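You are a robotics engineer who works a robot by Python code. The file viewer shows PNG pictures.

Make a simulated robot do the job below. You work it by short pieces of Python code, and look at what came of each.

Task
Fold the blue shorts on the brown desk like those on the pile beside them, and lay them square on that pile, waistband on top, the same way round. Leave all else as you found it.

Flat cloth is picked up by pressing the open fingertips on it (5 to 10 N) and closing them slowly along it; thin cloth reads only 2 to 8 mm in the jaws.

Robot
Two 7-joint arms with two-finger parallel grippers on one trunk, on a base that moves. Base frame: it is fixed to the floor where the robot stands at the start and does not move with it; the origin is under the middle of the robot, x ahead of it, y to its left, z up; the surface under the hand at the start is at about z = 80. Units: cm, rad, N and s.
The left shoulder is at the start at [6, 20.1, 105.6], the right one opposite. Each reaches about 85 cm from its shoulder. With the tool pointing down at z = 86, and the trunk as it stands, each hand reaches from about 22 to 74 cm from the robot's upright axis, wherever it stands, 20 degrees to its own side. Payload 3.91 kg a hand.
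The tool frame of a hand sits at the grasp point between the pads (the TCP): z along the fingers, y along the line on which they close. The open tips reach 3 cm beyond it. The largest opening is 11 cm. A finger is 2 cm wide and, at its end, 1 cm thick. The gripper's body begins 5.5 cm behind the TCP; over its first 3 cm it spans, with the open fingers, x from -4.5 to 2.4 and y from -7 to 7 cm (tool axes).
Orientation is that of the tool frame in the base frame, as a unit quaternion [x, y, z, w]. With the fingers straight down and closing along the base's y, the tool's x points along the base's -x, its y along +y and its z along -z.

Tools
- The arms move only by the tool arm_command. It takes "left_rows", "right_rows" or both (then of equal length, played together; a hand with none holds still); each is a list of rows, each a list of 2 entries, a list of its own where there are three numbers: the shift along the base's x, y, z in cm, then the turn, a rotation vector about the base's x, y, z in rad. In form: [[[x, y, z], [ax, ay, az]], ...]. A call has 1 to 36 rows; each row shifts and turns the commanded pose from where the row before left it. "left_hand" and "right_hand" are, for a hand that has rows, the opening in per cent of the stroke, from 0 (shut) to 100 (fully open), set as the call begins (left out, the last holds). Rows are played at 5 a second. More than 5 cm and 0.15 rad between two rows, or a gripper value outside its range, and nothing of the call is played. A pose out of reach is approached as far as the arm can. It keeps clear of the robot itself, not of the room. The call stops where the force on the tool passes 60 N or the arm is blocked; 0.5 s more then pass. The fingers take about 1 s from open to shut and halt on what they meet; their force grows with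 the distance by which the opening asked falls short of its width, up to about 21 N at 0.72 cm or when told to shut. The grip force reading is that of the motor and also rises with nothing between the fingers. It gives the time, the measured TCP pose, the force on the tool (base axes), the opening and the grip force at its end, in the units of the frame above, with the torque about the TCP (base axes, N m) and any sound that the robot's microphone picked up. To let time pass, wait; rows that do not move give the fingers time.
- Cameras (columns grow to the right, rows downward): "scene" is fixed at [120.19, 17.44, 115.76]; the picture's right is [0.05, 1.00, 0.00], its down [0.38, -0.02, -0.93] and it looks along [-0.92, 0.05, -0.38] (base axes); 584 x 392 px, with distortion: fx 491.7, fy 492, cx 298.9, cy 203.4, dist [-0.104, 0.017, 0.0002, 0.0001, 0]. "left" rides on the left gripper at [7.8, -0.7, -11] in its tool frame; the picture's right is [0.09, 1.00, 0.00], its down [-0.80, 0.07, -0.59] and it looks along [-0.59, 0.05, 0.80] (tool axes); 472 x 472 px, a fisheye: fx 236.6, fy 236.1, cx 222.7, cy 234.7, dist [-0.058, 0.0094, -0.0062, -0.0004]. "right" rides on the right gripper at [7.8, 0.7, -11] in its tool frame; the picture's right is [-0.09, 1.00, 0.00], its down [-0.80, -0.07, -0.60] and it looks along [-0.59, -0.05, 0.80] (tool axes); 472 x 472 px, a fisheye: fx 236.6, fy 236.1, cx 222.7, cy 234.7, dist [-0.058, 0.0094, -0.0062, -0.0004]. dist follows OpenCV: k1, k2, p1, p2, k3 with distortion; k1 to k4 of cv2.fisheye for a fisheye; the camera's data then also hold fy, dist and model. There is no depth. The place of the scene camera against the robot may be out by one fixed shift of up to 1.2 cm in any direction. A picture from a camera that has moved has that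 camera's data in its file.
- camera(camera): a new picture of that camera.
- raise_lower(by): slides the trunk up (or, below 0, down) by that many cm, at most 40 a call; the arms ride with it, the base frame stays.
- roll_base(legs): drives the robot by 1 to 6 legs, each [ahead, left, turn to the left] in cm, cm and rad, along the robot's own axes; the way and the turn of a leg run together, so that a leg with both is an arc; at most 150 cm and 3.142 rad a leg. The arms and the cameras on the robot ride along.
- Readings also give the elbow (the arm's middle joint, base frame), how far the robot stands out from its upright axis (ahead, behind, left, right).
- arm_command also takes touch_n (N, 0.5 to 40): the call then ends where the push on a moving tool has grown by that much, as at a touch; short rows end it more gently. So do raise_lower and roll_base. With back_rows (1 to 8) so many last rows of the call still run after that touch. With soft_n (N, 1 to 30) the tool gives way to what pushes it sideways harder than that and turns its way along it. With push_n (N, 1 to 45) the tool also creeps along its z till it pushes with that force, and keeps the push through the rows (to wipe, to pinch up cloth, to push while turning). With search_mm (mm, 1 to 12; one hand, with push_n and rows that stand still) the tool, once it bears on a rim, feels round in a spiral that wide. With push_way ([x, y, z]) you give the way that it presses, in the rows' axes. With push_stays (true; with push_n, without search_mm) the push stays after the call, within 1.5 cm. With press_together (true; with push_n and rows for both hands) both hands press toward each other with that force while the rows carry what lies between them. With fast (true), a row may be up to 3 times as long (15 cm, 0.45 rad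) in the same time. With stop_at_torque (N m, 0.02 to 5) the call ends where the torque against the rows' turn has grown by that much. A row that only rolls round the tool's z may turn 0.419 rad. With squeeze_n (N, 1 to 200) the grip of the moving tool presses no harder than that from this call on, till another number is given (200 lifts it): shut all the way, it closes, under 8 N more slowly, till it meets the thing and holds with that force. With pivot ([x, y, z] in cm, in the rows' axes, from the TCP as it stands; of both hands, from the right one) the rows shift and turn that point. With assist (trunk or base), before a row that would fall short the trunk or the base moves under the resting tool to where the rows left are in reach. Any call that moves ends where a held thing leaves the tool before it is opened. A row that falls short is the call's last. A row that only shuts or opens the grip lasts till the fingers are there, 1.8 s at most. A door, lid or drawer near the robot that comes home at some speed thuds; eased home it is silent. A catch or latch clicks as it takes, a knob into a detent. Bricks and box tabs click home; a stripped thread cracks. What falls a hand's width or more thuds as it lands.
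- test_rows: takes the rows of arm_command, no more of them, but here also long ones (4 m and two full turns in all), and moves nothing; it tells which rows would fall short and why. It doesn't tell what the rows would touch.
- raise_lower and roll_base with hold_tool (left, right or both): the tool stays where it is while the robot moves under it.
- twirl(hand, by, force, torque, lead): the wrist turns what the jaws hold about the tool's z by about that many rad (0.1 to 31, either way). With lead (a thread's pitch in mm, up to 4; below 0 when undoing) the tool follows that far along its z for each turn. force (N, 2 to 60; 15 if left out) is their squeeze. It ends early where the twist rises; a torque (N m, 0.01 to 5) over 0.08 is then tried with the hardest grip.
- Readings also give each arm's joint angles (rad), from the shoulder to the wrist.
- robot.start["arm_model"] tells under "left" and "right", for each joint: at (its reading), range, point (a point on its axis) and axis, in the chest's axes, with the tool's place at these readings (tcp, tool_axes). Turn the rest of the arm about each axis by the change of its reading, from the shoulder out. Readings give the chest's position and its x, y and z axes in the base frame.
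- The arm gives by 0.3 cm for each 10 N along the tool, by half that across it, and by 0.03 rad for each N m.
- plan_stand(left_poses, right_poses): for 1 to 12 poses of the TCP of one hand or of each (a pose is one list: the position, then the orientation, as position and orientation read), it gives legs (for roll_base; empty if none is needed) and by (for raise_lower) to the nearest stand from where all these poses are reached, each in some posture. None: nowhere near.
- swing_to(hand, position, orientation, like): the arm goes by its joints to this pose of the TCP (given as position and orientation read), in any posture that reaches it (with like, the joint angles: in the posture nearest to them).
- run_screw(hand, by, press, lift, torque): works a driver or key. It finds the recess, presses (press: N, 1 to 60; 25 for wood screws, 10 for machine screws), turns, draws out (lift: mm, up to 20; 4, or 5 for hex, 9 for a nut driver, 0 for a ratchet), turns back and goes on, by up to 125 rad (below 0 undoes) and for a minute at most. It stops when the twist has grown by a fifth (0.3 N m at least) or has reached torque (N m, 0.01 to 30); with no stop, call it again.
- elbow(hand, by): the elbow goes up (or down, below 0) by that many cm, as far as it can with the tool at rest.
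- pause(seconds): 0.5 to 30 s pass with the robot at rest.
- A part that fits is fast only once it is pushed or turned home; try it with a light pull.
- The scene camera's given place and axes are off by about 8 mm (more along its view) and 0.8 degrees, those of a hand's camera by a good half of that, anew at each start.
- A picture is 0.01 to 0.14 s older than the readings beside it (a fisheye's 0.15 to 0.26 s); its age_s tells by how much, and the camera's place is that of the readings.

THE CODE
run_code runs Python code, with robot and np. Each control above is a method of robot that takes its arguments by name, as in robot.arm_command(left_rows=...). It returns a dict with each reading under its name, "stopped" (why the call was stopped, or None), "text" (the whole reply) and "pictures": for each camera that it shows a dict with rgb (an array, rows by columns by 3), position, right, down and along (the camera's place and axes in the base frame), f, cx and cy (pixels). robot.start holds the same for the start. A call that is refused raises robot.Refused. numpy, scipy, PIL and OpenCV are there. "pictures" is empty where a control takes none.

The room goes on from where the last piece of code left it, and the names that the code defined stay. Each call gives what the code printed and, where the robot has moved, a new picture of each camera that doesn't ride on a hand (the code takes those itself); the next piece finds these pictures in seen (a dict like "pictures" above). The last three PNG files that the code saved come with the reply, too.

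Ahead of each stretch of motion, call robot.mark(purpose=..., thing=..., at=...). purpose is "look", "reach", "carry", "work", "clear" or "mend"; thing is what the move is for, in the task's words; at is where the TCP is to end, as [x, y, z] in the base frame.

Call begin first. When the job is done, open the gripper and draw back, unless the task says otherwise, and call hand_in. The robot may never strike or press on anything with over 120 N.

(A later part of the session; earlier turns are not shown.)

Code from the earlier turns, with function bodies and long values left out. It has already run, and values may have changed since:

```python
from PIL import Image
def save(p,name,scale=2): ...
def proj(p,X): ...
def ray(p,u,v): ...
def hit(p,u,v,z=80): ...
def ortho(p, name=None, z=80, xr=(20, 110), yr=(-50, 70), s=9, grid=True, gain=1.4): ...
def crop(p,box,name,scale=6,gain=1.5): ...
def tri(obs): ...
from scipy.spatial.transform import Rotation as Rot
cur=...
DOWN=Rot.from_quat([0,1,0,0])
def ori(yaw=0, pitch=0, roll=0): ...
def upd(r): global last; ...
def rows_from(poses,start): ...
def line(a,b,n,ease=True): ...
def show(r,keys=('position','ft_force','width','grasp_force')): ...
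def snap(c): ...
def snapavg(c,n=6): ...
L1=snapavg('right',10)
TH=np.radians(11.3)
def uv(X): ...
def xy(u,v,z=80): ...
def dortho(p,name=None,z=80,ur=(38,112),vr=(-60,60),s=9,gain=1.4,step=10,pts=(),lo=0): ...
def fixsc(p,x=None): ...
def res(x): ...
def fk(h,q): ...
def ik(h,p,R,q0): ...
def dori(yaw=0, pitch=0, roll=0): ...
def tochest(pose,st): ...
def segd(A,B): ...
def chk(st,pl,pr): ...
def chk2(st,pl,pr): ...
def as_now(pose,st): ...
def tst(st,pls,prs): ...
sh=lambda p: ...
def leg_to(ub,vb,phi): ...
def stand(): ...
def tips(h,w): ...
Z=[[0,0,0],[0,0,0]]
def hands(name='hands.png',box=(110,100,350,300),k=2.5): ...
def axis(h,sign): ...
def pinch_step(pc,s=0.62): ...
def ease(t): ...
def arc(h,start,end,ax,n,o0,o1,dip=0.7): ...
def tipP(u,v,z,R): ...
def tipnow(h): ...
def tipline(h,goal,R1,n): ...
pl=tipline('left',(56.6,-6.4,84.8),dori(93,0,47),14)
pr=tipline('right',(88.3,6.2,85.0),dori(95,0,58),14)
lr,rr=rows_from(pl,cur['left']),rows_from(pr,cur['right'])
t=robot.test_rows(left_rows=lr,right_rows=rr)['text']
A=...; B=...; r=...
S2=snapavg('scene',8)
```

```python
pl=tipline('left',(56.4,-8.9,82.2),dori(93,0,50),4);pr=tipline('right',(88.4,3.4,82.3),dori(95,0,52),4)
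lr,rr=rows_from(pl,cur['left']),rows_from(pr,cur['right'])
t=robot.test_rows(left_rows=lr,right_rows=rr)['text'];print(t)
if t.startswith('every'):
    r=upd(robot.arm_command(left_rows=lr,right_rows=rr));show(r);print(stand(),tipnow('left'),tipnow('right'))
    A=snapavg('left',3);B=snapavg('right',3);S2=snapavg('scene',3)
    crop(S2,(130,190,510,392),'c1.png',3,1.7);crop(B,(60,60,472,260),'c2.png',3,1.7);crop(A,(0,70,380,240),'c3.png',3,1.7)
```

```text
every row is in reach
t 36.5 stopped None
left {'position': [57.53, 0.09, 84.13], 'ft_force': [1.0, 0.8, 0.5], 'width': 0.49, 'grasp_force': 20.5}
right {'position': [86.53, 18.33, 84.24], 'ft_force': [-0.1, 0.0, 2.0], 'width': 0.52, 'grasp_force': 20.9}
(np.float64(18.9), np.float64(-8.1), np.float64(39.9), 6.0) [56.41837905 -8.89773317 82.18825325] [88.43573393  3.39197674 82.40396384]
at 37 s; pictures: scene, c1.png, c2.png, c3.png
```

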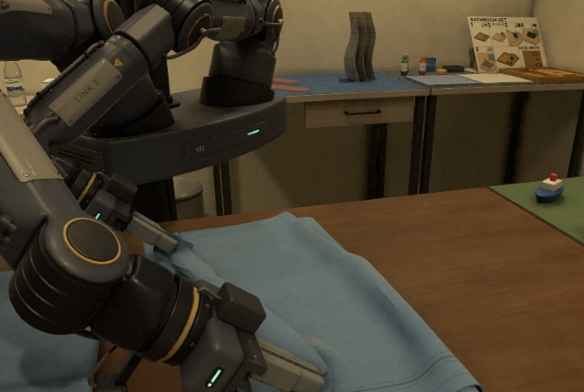

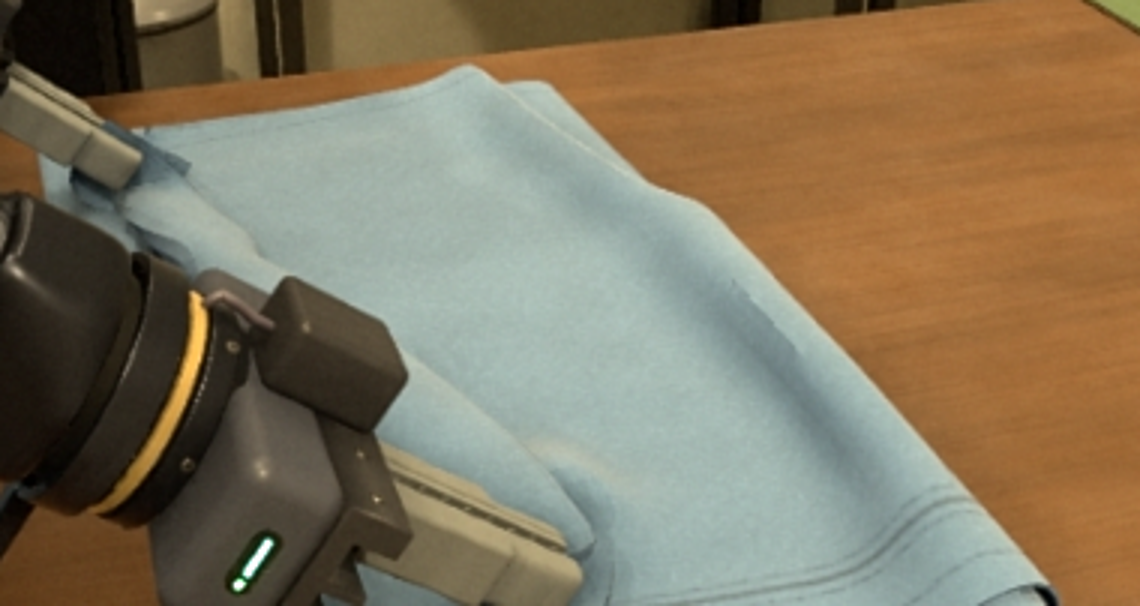

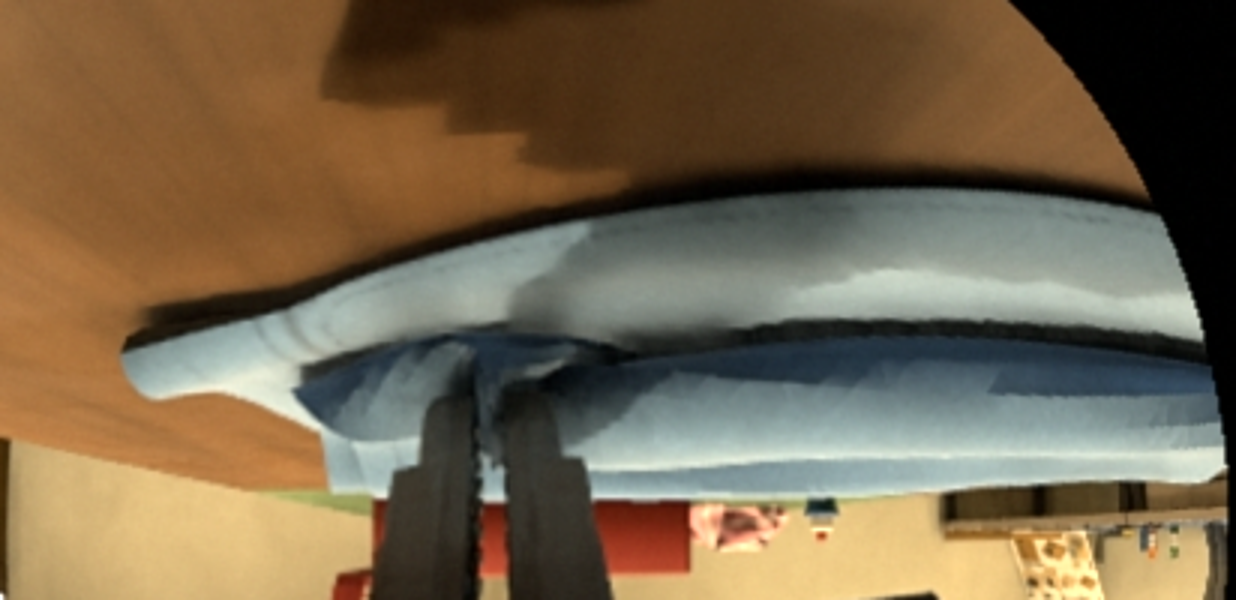

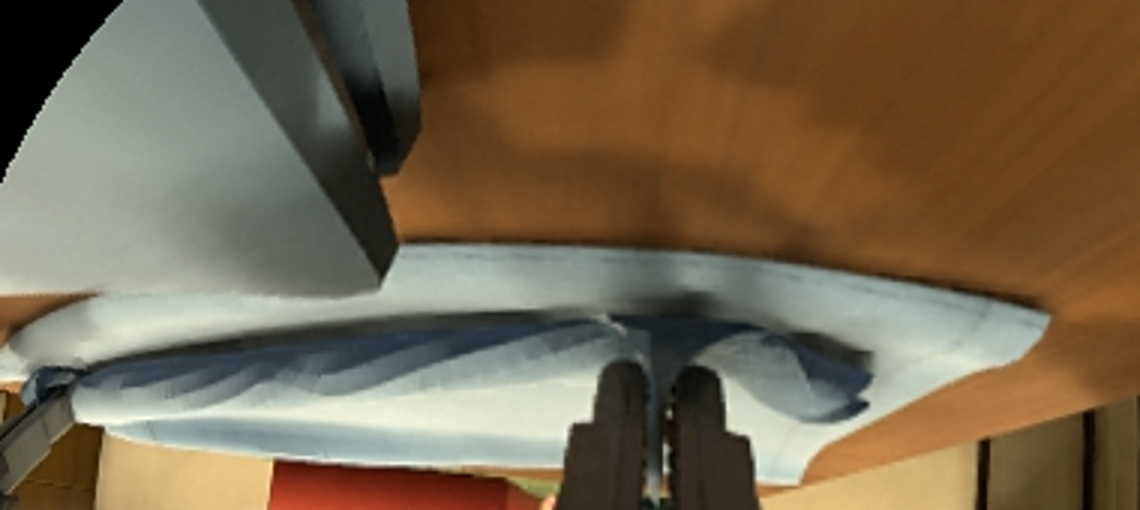

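```python
pl=[cur['left']]*3+tipline('left',(56.4,-13.5,88),dori(93,0,35),5);pr=[cur['right']]*3+tipline('right',(88.4,-2.5,89),dori(95,0,40),5)
lr,rr=rows_from(pl,cur['left']),rows_from(pr,cur['right'])
t=robot.test_rows(left_rows=lr,right_rows=rr)['text'];print(t)
if t.startswith('every'):
    robot.mark(purpose='clear',thing='the blue shorts, folded leg on leg',at=list(pl[-1][0]))
    r=upd(robot.arm_command(left_rows=lr,right_rows=rr,left_hand=55,right_hand=55));show(r);print(stand(),tipnow('left'),tipnow('right'))
    A=snapavg('left',3);B=snapavg('right',3);S2=snapavg('scene',3)
    crop(S2,(130,190,510,392),'c1.png',3,1.7);Image.fromarray(np.clip(np.hstack([A['rgb'],B['rgb']])*1.4,0,255).astype(np.uint8)).save('full.png')
    a=dortho(A,z=80.5,ur=(42,102),vr=(-20,30),s=12,step=5);b=dortho(B,z=80.5,ur=(42,102),vr=(-20,30),s=12,step=5)
    Image.fromarray(np.hstack([a,b])).save('d2.png')
```

```text
every row is in reach
t 43.9 stopped None
left {'position': [58.33, -3.86, 90.49], 'ft_force': [-0.1, -0.6, -0.5], 'width': 6.08, 'grasp_force': 0.0}
right {'position': [87.57, 13.0, 91.21], 'ft_force': [0.9, -0.6, -0.3], 'width': 6.08, 'grasp_force': 0.0}
(np.float64(18.9), np.float64(-8.2), np.float64(39.9), 5.9) [ 56.45265244 -13.49107975  88.03459787] [88.4224886  -2.48615753 88.90893011]
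at 44 s; pictures: scene, c1.png, full.png, d2.png
```

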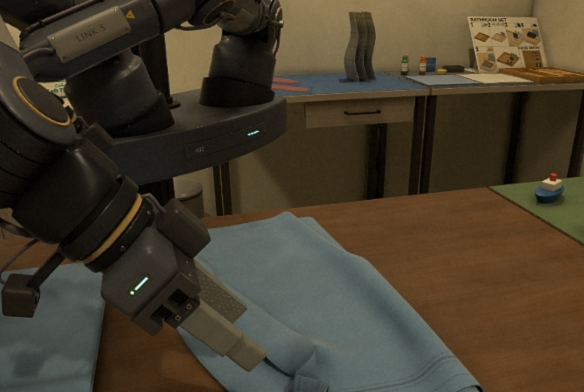

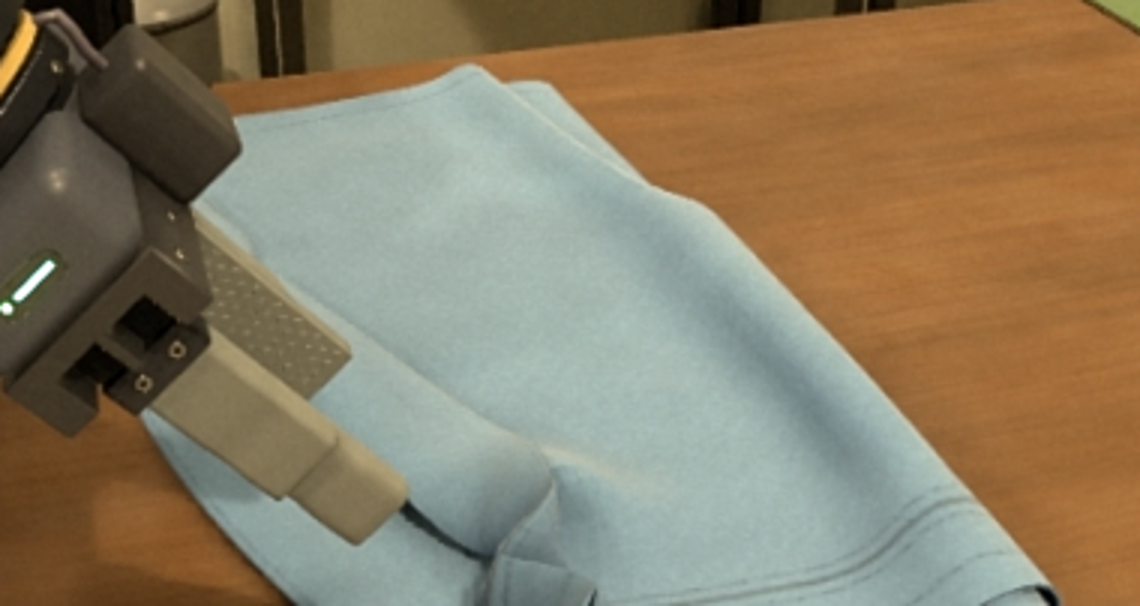

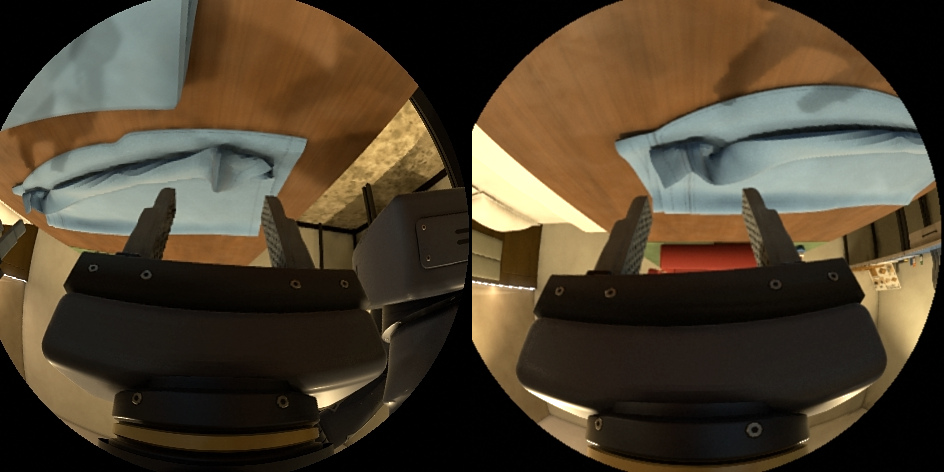

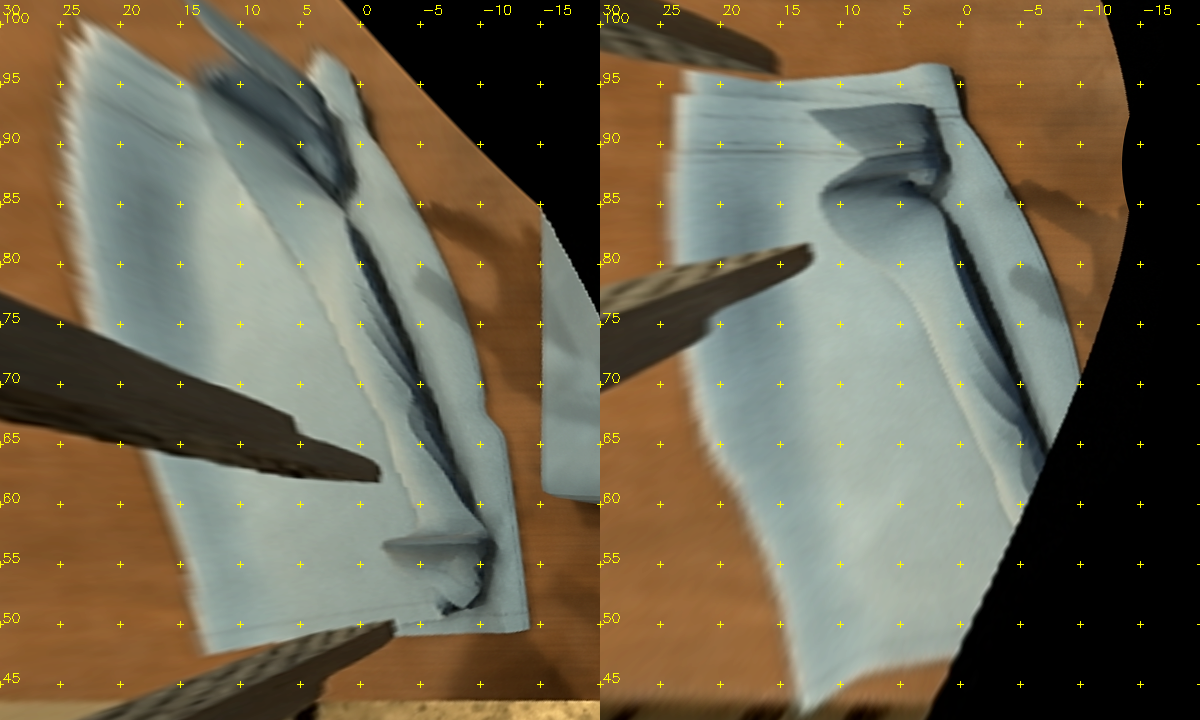

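```python
A=snapavg('left',8);B=snapavg('right',8);S2=snapavg('scene',8)
crop(B,(130,110,310,230),'c1.png',6,1.9);crop(A,(150,110,330,230),'c2.png',6,1.9);crop(S2,(220,300,370,392),'c3.png',7,2.0)
print(last['left_joint angles'],last['right_joint angles'],last['left_elbow'],last['right_elbow'])
```

```text
[-1.07, 1.705, 0.766, 0.836, -1.286, 1.784, 2.697] [0.913, 0.883, 0.49, 1.286, 0.058, 0.798, -1.71] [41.0, 7.0, 117.3] [70.3, -17.0, 124.6]
at 44 s; pictures: c1.png, c2.png, c3.png
```

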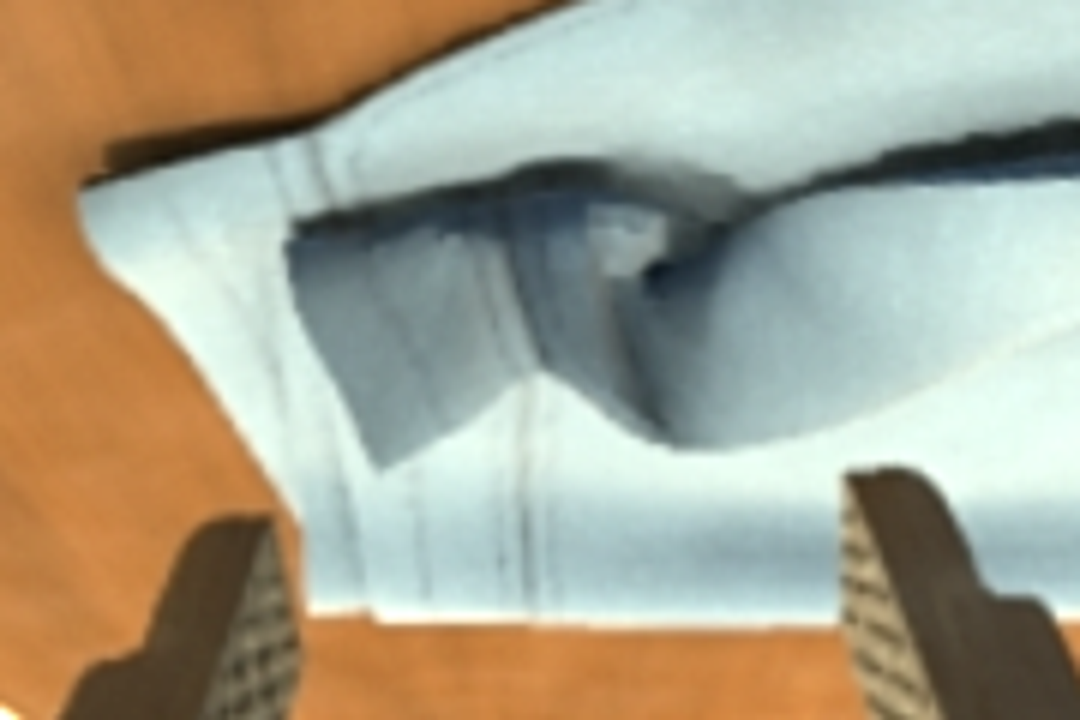

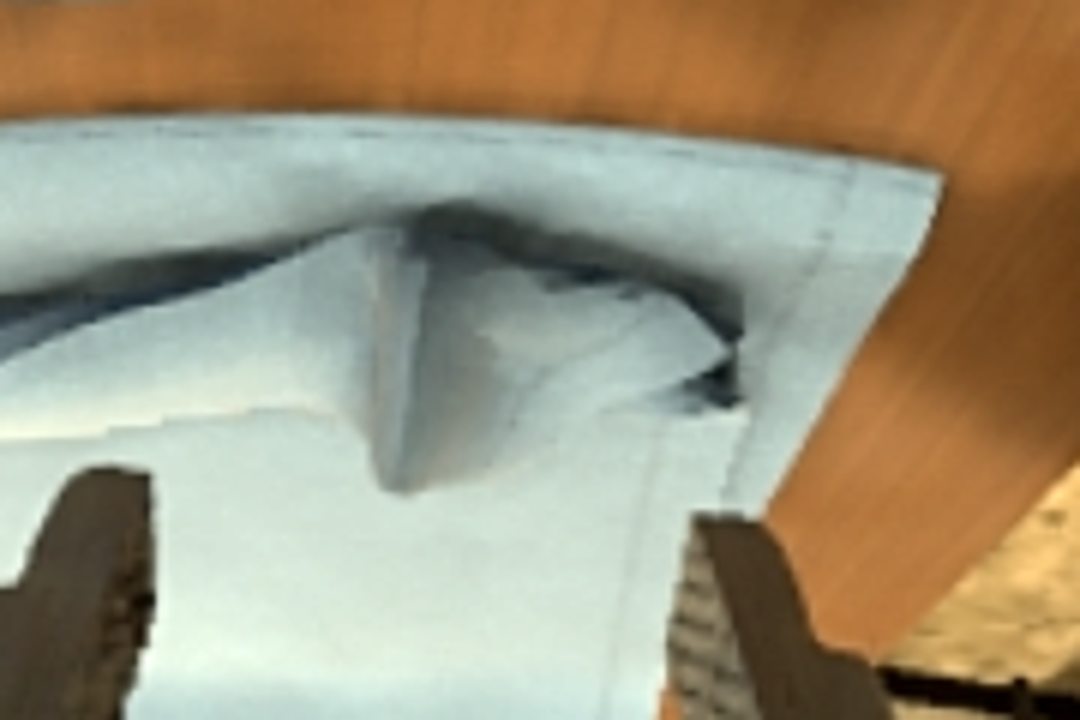

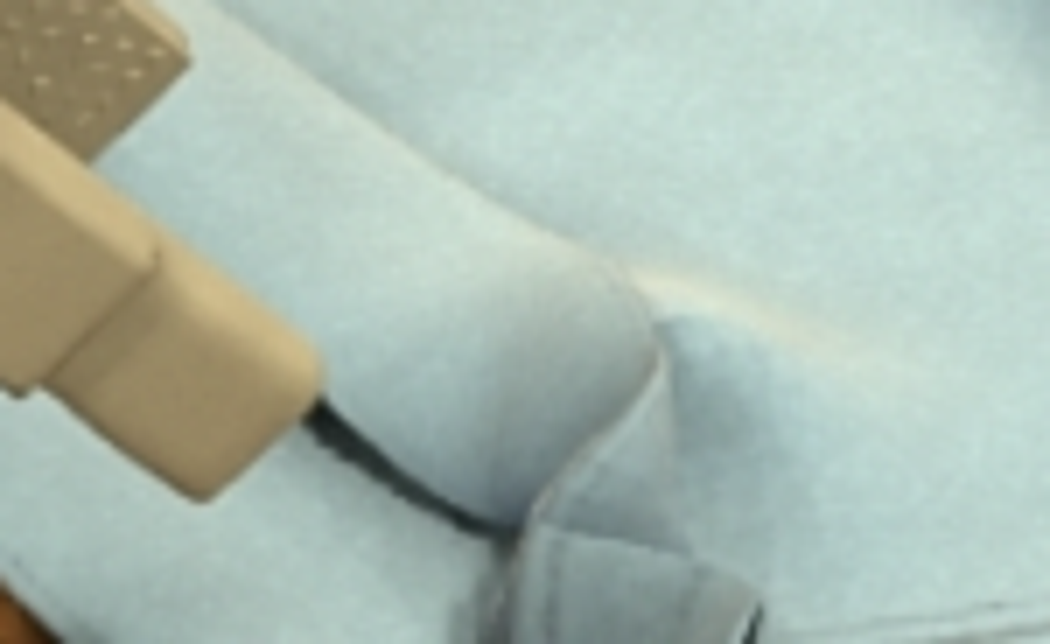

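```python
st=(21.5,0,0,6)
pls=[tipP(70,8,92,dori(90,0,-10)),tipP(84,15,81,dori(100,0,-25)),tipP(84,15,81,dori(100,0,-25)),tipP(60,9,81,dori(95,0,-25)),tipP(60,9,81,dori(95,0,-25)),tipP(69,14,80.5,dori(90))]
prs=[tipP(82,-15,92,dori(95,0,30)),tipP(85.5,8.3,81,dori(100,0,28)),tipP(87,-6,81,dori(105,0,20)),tipP(59.5,-1.5,81,dori(102,0,25)),tipP(58,-14.5,81,dori(102,0,15)),tipP(69,-7,80.5,dori(90))]
tst(st,pls,prs)
print([chk2(st,a,b).tolist() for a,b in zip(pls,prs)])
print(uv(hit(L1,25,200,0)),uv(hit(L1,85,260,0)),leg_to(*st[:3]))
```

```text
(21.5, 0, 0, 6) every row is in reach
[[0.0, 43.6, 0.0, 55.1, 27.8], [0.0, 57.7, 0.0, 61.5, 9.5], [0.0, 57.7, 0.0, 60.6, 23.5], [0.0, 34.0, 0.0, 34.6, 13.0], [0.0, 34.0, 0.0, 31.7, 25.6], [0.0, 42.8, 0.0, 44.4, 21.0]]
[  90.89307239 -207.31680332    0.        ] [ 188.71577703 -205.53808846    0.        ] [5.3083776222391705, 6.928533545593237, -0.6967777945246407]
at 44 s; pictures: scene
```

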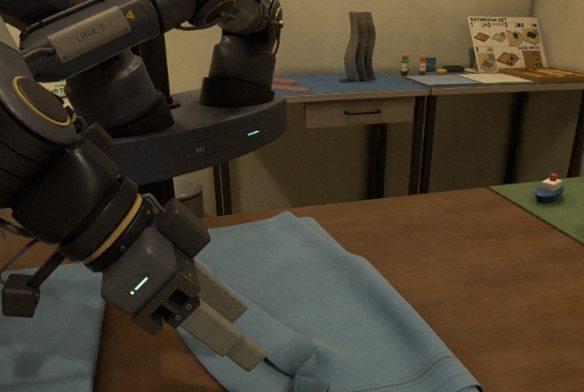

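```python
robot.mark(purpose='mend',thing='smooth out the turned-back edge of the blue shorts',at=list(xy(85.5,7,84)))
r=upd(robot.roll_base(legs=[leg_to(21.5,0,0.8)]));show(r);print(stand(),tipnow('left'),tipnow('right'),r['left_joint angles'],r['right_joint angles'])
S3=snapavg('scene',6);crop(S3,(130,190,510,392),'c1.png',3,1.7)
dortho(fixsc(S3),'d1.png',z=81,ur=(42,98),vr=(-25,30),s=14,step=5)
B=snapavg('right',4);dortho(B,'d2.png',z=82,ur=(52,98),vr=(-55,10),s=14,step=5)
```

```text
t 51.2 stopped stopped in leg 1: the robot was blocked (the scanner: something stands in the base's way); the commanded pose is now the measured one
left {'position': [52.53, -17.91, 90.47], 'ft_force': [-0.4, -0.5, -0.4], 'width': 6.08, 'grasp_force': 0.2}
right {'position': [86.17, -20.28, 91.2], 'ft_force': [0.5, -0.8, -0.4], 'width': 6.08, 'grasp_force': 0.1}
(np.float64(21.0), np.float64(-1.0), np.float64(5.6), 6.1) [ 48.97307878 -26.42761171  88.0169035 ] [ 81.61354909 -35.18352375  88.89892577] [-1.021, 1.765, 0.935, 0.833, -1.457, 1.862, 2.714] [0.915, 0.887, 0.492, 1.288, 0.058, 0.794, -1.714]
at 51 s; pictures: scene, c1.png, d1.png, d2.png
```

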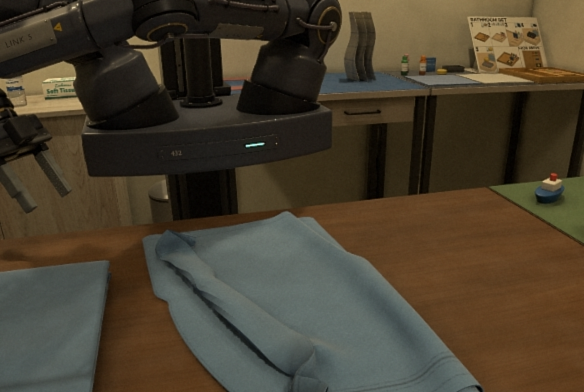

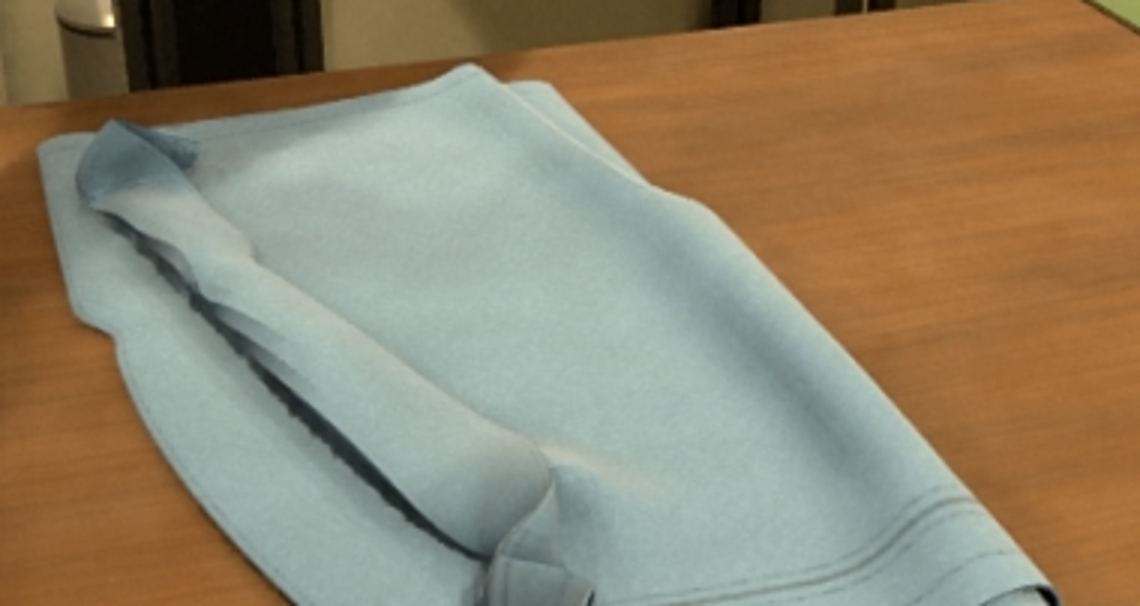

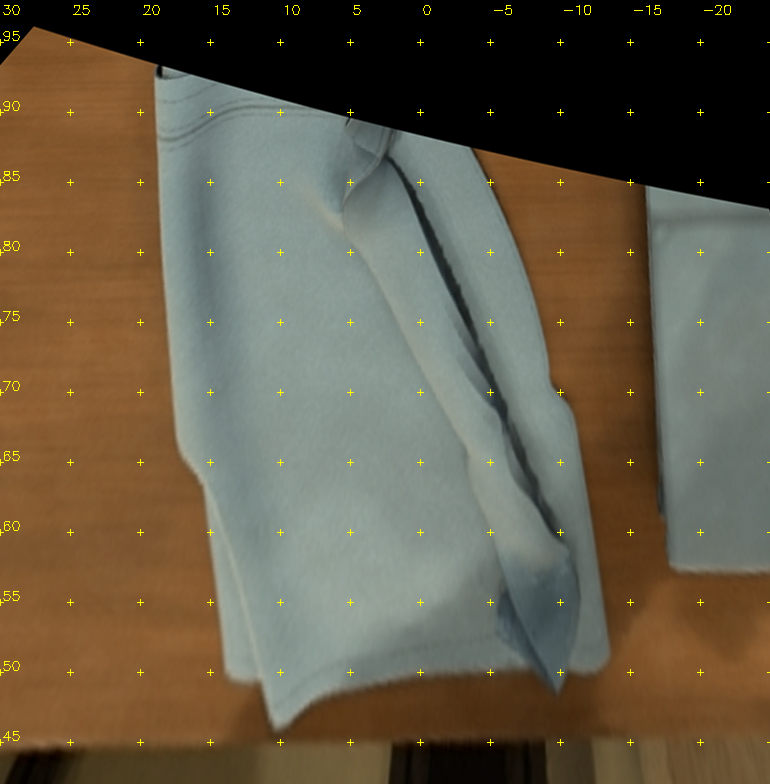

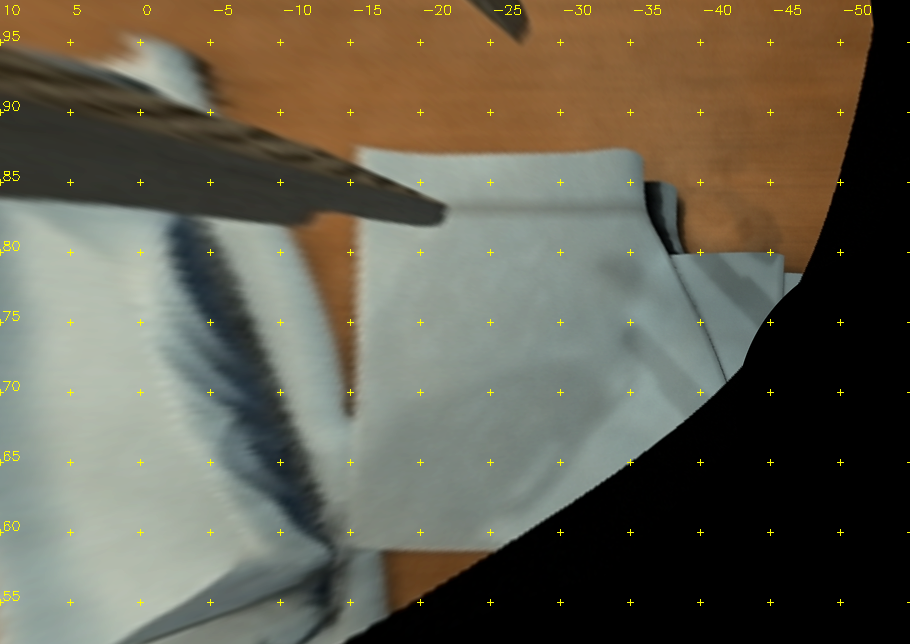

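```python
def hump(ps,hh,pw=1.0):
    n=len(ps);return [(p+np.array([0,0,hh*np.sin(np.pi*((i+1)/n)**pw)]),R) for i,(p,R) in enumerate(ps)]
def play(pl=None,pr=None,test=True,**kw):
    a={}
    if pl is not None: a['left_rows']=rows_from(pl,cur['left'])
    if pr is not None: a['right_rows']=rows_from(pr,cur['right'])
    if test:
        t=robot.test_rows(**a)['text']
        if not t.startswith('every'): print('NOT PLAYED',t);return None
    r=upd(robot.arm_command(**a,**kw));show(r);print(stand(),tipnow('left').round(2),tipnow('right').round(2));return r
n=17
pl=hump(tipline('left',(84.5,15.2,84.5),dori(95,0,-27),n),5)
pr=tipline('right',(83,-30,92),dori(75,0,38),5)
a=(pr[-1][0]+pr[-1][1].apply([0,0,3]));
def tipseg(a,Ra,b,Rb,n,e=ease):
    a=np.array(a,float);b=np.array(b,float);rv=(Rb*Ra.inv()).as_rotvec()
    return [tipP(*(a+(b-a)*e(i/n)),Rot.from_rotvec(rv*e(i/n))*Ra) for i in range(1,n+1)]
pr=hump(tipseg(tipnow('right'),cur['right'][1],(86,7.8,86.5),dori(102,0,27),n,e=lambda t:ease(t)**1.3),3)
r=play(pl,pr,left_hand=100,right_hand=100)
if r:
    print(r['left_joint angles'],r['right_joint angles'])
    A=snapavg('left',3);B=snapavg('right',3)
    Image.fromarray(np.clip(np.hstack([A['rgb'],B['rgb']])*1.4,0,255).astype(np.uint8)).save('full.png')
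    a=dortho(A,z=81.5,ur=(70,100),vr=(-8,22),s=20,step=5);b=dortho(B,z=81.5,ur=(70,100),vr=(-8,22),s=20,step=5)
    Image.fromarray(np.hstack([a,b])).save('d2.png')
```

```text
t 55.7 stopped None
left {'position': [79.65, 32.84, 87.21], 'ft_force': [0.0, 0.0, -0.1], 'width': 11.0, 'grasp_force': 0.1}
right {'position': [83.11, 23.11, 89.24], 'ft_force': [0.7, -1.7, -0.3], 'width': 11.0, 'grasp_force': 0.0}
(np.float64(21.0), np.float64(-1.0), np.float64(5.6), 6.0) [84.54 15.23 84.54] [86.04  7.74 86.57]
[0.367, 1.471, 1.049, 0.784, -0.984, 1.292, 1.857] [-0.042, 1.333, 0.333, 0.812, -0.257, 0.962, -1.438]
at 56 s; pictures: scene, full.png, d2.png
```

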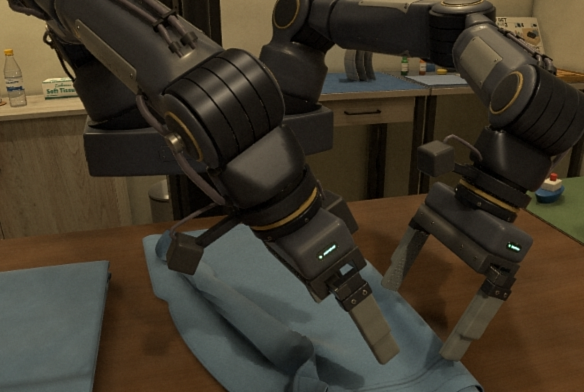

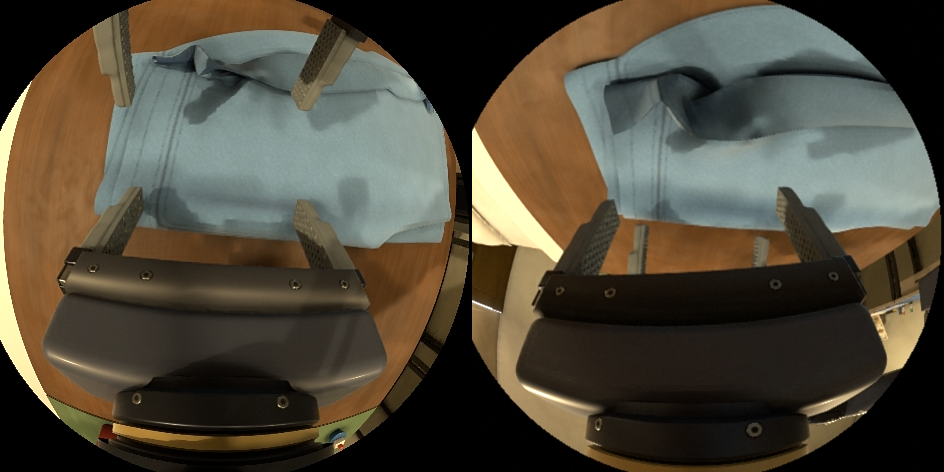

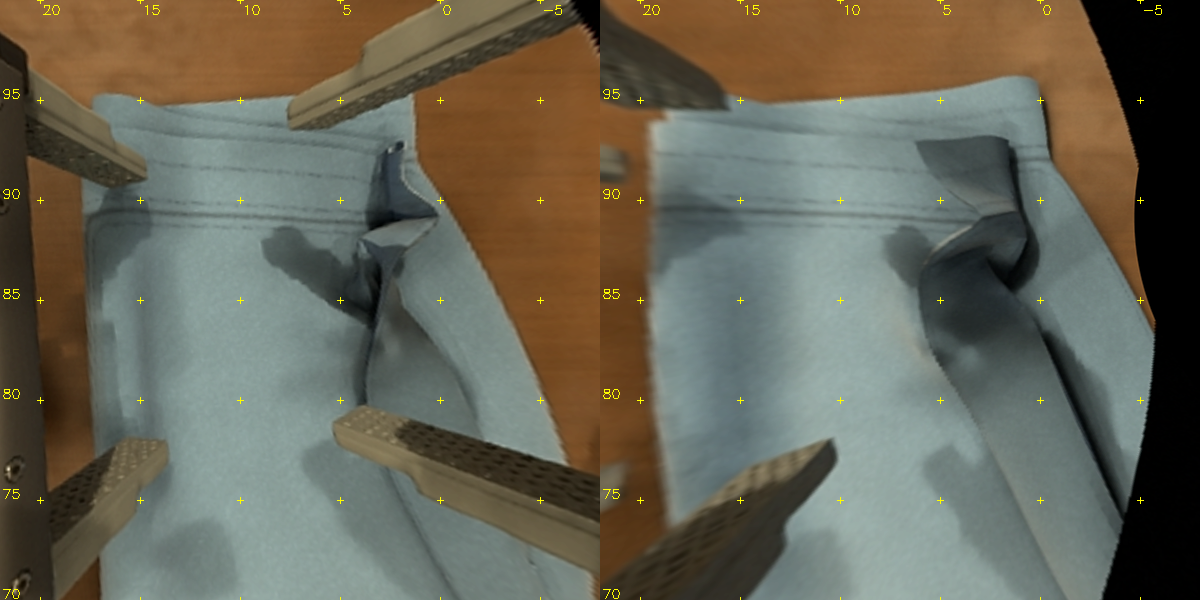

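```python
r=play(tipline('left',(84.5,14.8,81.7),dori(95,0,-27),3),tipline('right',(85,7.3,82.0),dori(103,0,25),3))
r=upd(robot.arm_command(left_rows=[Z]*4,push_n=6));show(r);print(tipnow('left'))
```

```text
t 56.7 stopped None
left {'position': [79.64, 32.46, 84.4], 'ft_force': [0.2, 0.3, 1.2], 'width': 11.0, 'grasp_force': 0.0}
right {'position': [82.09, 22.56, 84.67], 'ft_force': [0.6, -1.4, -0.3], 'width': 11.0, 'grasp_force': 0.0}
(np.float64(21.0), np.float64(-1.1), np.float64(5.6), 6.0) [84.45 14.86 81.73] [84.91  7.31 81.95]
t 57.7 stopped None
left {'position': [79.75, 32.15, 83.85], 'ft_force': [-0.8, 0.7, 3.5], 'width': 11.0, 'grasp_force': 0.0}
right {'position': [82.1, 22.56, 84.72], 'ft_force': [0.6, -1.5, -0.3], 'width': 11.0, 'grasp_force': 0.1}
[84.51457453 14.54040013 81.17582411]
at 58 s; pictures: scene
```

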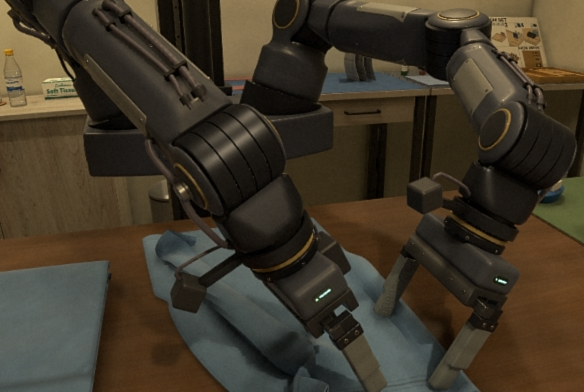

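```python
def dori2(dyaw=0,roll=0,base=90):
    return Rot.from_euler('z',TH+np.radians(dyaw))*Rot.from_euler('x',roll,degrees=True)*Rot.from_euler('z',base,degrees=True)*DOWN
r=play(tipline('left',(84.5,14.5,80.95),dori2(5,-27),2),tipline('right',(85,7.0,81.3),dori2(14,25),2))
r=upd(robot.arm_command(left_rows=[Z]*3,push_n=7,push_stays=True));show(r);print(tipnow('left'))
```

```text
t 58.6 stopped None
left {'position': [79.66, 32.0, 83.61], 'ft_force': [-0.9, 0.2, 5.0], 'width': 11.0, 'grasp_force': 0.0}
right {'position': [82.56, 22.38, 83.98], 'ft_force': [0.8, -1.2, -0.3], 'width': 11.0, 'grasp_force': 0.1}
(np.float64(21.0), np.float64(-1.1), np.float64(5.6), 6.0) [84.52 14.42 80.94] [85.05  7.   81.26]
t 59.3 stopped None
left {'position': [79.67, 31.97, 83.59], 'ft_force': [-1.1, 1.3, 6.3], 'width': 11.0, 'grasp_force': 0.1}
right {'position': [82.53, 22.39, 84.01], 'ft_force': [0.8, -1.2, -0.1], 'width': 11.0, 'grasp_force': 0.0}
[84.51776516 14.38116593 80.91804314]
at 59 s; pictures: scene
```

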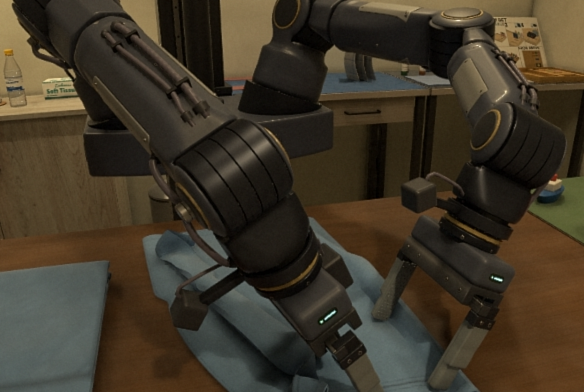

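```python
def look2(ur=(66,100),vr=(-14,20),z=80.8,s=17.5):
    global A,B
    A=snapavg('left',3);B=snapavg('right',3)
    Image.fromarray(np.clip(np.hstack([A['rgb'],B['rgb']])*1.4,0,255).astype(np.uint8)).save('full.png')
    a=dortho(A,z=z,ur=ur,vr=vr,s=s,step=5);b=dortho(B,z=z,ur=ur,vr=vr,s=s,step=5)
    Image.fromarray(np.hstack([a,b])).save('d2.png')
    crop(snapavg('scene',3),(60,190,510,392),'c1.png',2,1.7)
pr=tipseg(tipnow('right'),cur['right'][1],(85.2,6.2,81.1),dori2(14,25),1)+tipseg((85.2,6.2,81.1),dori2(14,25),(88.0,-6,81.1),dori2(14,25),12,e=lambda t:t)
r=play(None,pr)
look2()
```

```text
t 63.1 stopped None
left {'position': [79.68, 31.92, 83.58], 'ft_force': [0.4, 0.8, 6.8], 'width': 11.0, 'grasp_force': 0.0}
right {'position': [88.0, 10.3, 83.74], 'ft_force': [0.6, -1.5, -0.6], 'width': 11.0, 'grasp_force': 0.1}
(np.float64(21.0), np.float64(-1.0), np.float64(5.6), 6.0) [84.52 14.33 80.91] [87.99 -5.91 81.02]
at 63 s; pictures: scene, full.png, d2.png, c1.png
```

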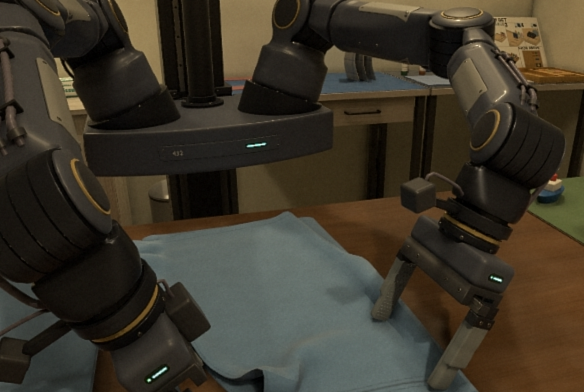

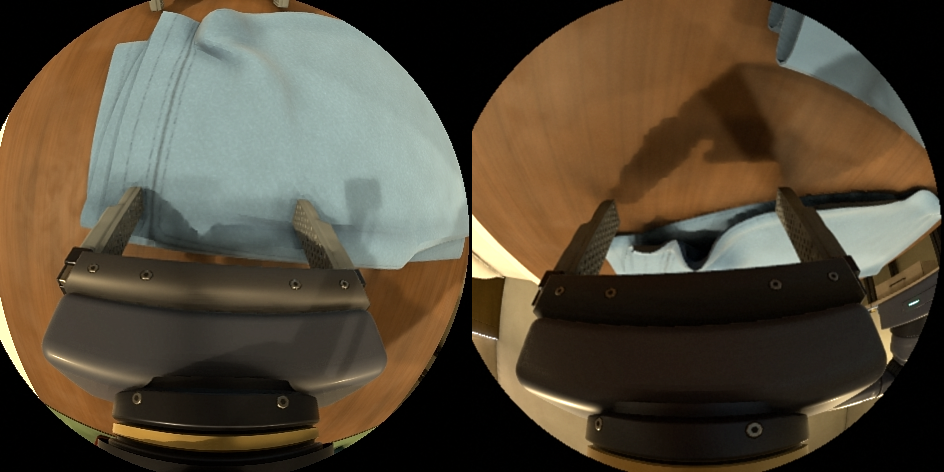

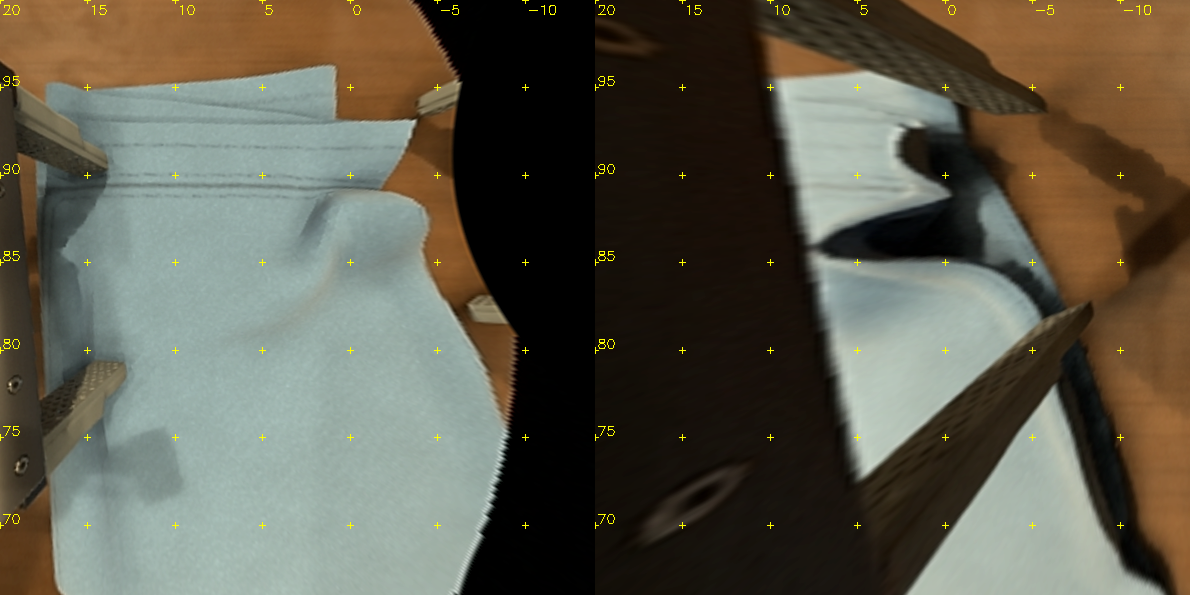

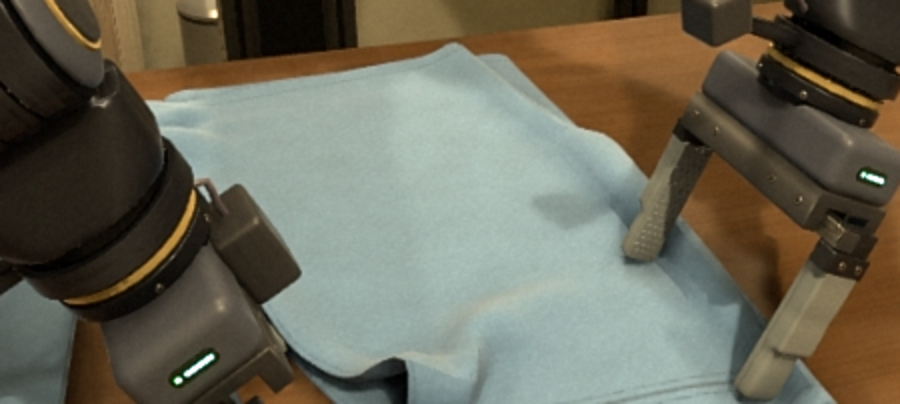

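```python
A=snapavg('left',6);B=snapavg('right',6);S4=snapavg('scene',6)
a=dortho(A,z=80.8,ur=(42,100),vr=(-20,24),s=13,step=5);b=dortho(fixsc(S4),z=80.8,ur=(42,100),vr=(-20,24),s=13,step=5)
Image.fromarray(np.hstack([a,b])).save('d2.png')
crop(B,(130,160,472,290),'c1.png',3,1.7)
```

```text
at 63 s; pictures: d2.png, c1.png
```

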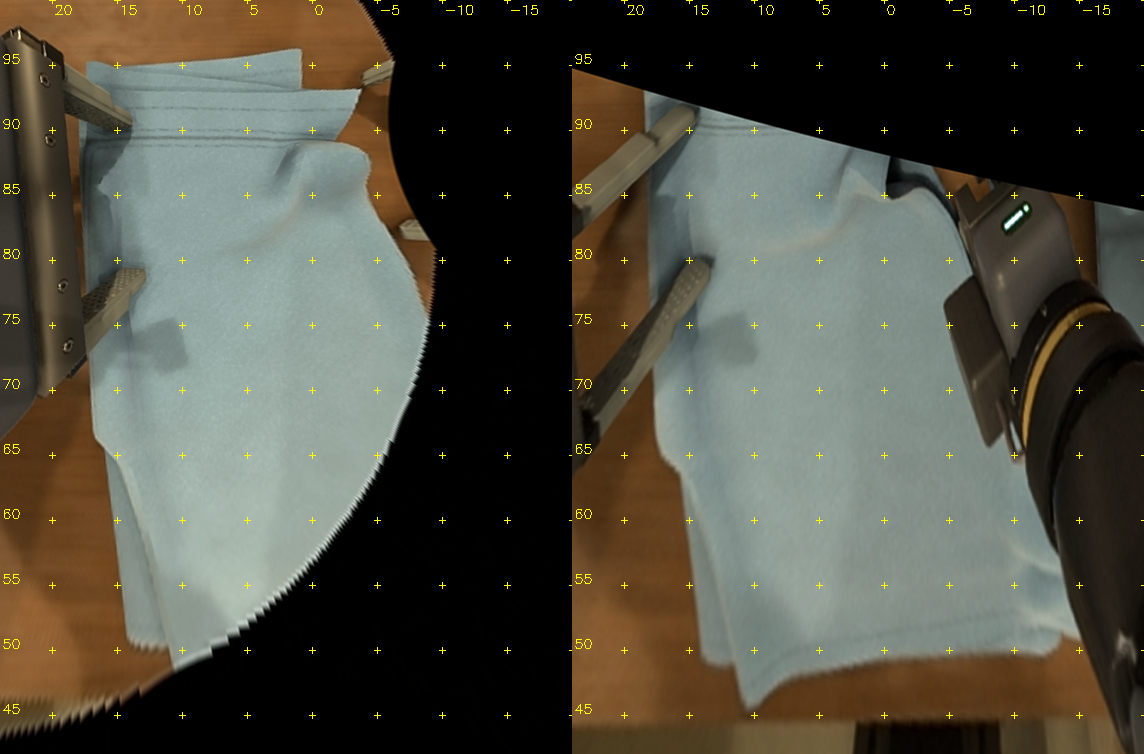

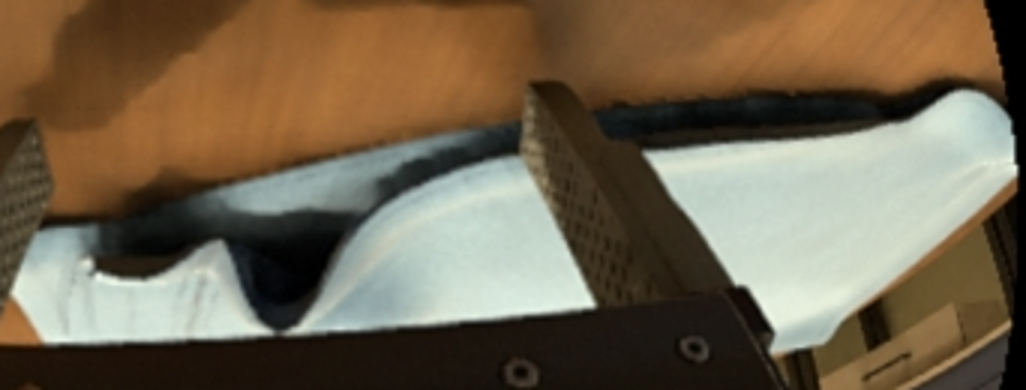

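```python
R1=dori2(10,14)
def spline(pts,Rs,ns):
    # smooth path of the fingertip point through way points
    from scipy.interpolate import PchipInterpolator
    from scipy.spatial.transform import Slerp
    k=np.concatenate([[0],np.cumsum(ns)]);f=PchipInterpolator(k,np.array(pts,float));sl=Slerp(k,Rot.concatenate(Rs))
    return [tipP(*f(i),sl(i)) for i in range(1,k[-1]+1)]
pr=spline([tipnow('right'),(85,-6.8,84.3),(77,-3,84.3),(75,-2,80.9),(89.5,0.2,80.9)],[cur['right'][1],dori2(13,22),R1,R1,R1],[2,3,3,12])
robot.mark(purpose='mend',thing='smooth the wave at the waist corner of the blue shorts',at=list(pr[-1][0]))
r=play(None,pr)
look2()
```

```text
t 67.5 stopped None
left {'position': [79.69, 31.91, 83.57], 'ft_force': [0.4, 0.9, 7.3], 'width': 10.97, 'grasp_force': 0.1}
right {'position': [87.97, 17.08, 83.82], 'ft_force': [0.2, -1.7, -0.2], 'width': 11.0, 'grasp_force': 0.0}
(np.float64(21.0), np.float64(-1.1), np.float64(5.6), 6.0) [84.53 14.32 80.9 ] [89.47  0.23 80.91]
at 67 s; pictures: scene, full.png, d2.png, c1.png
```

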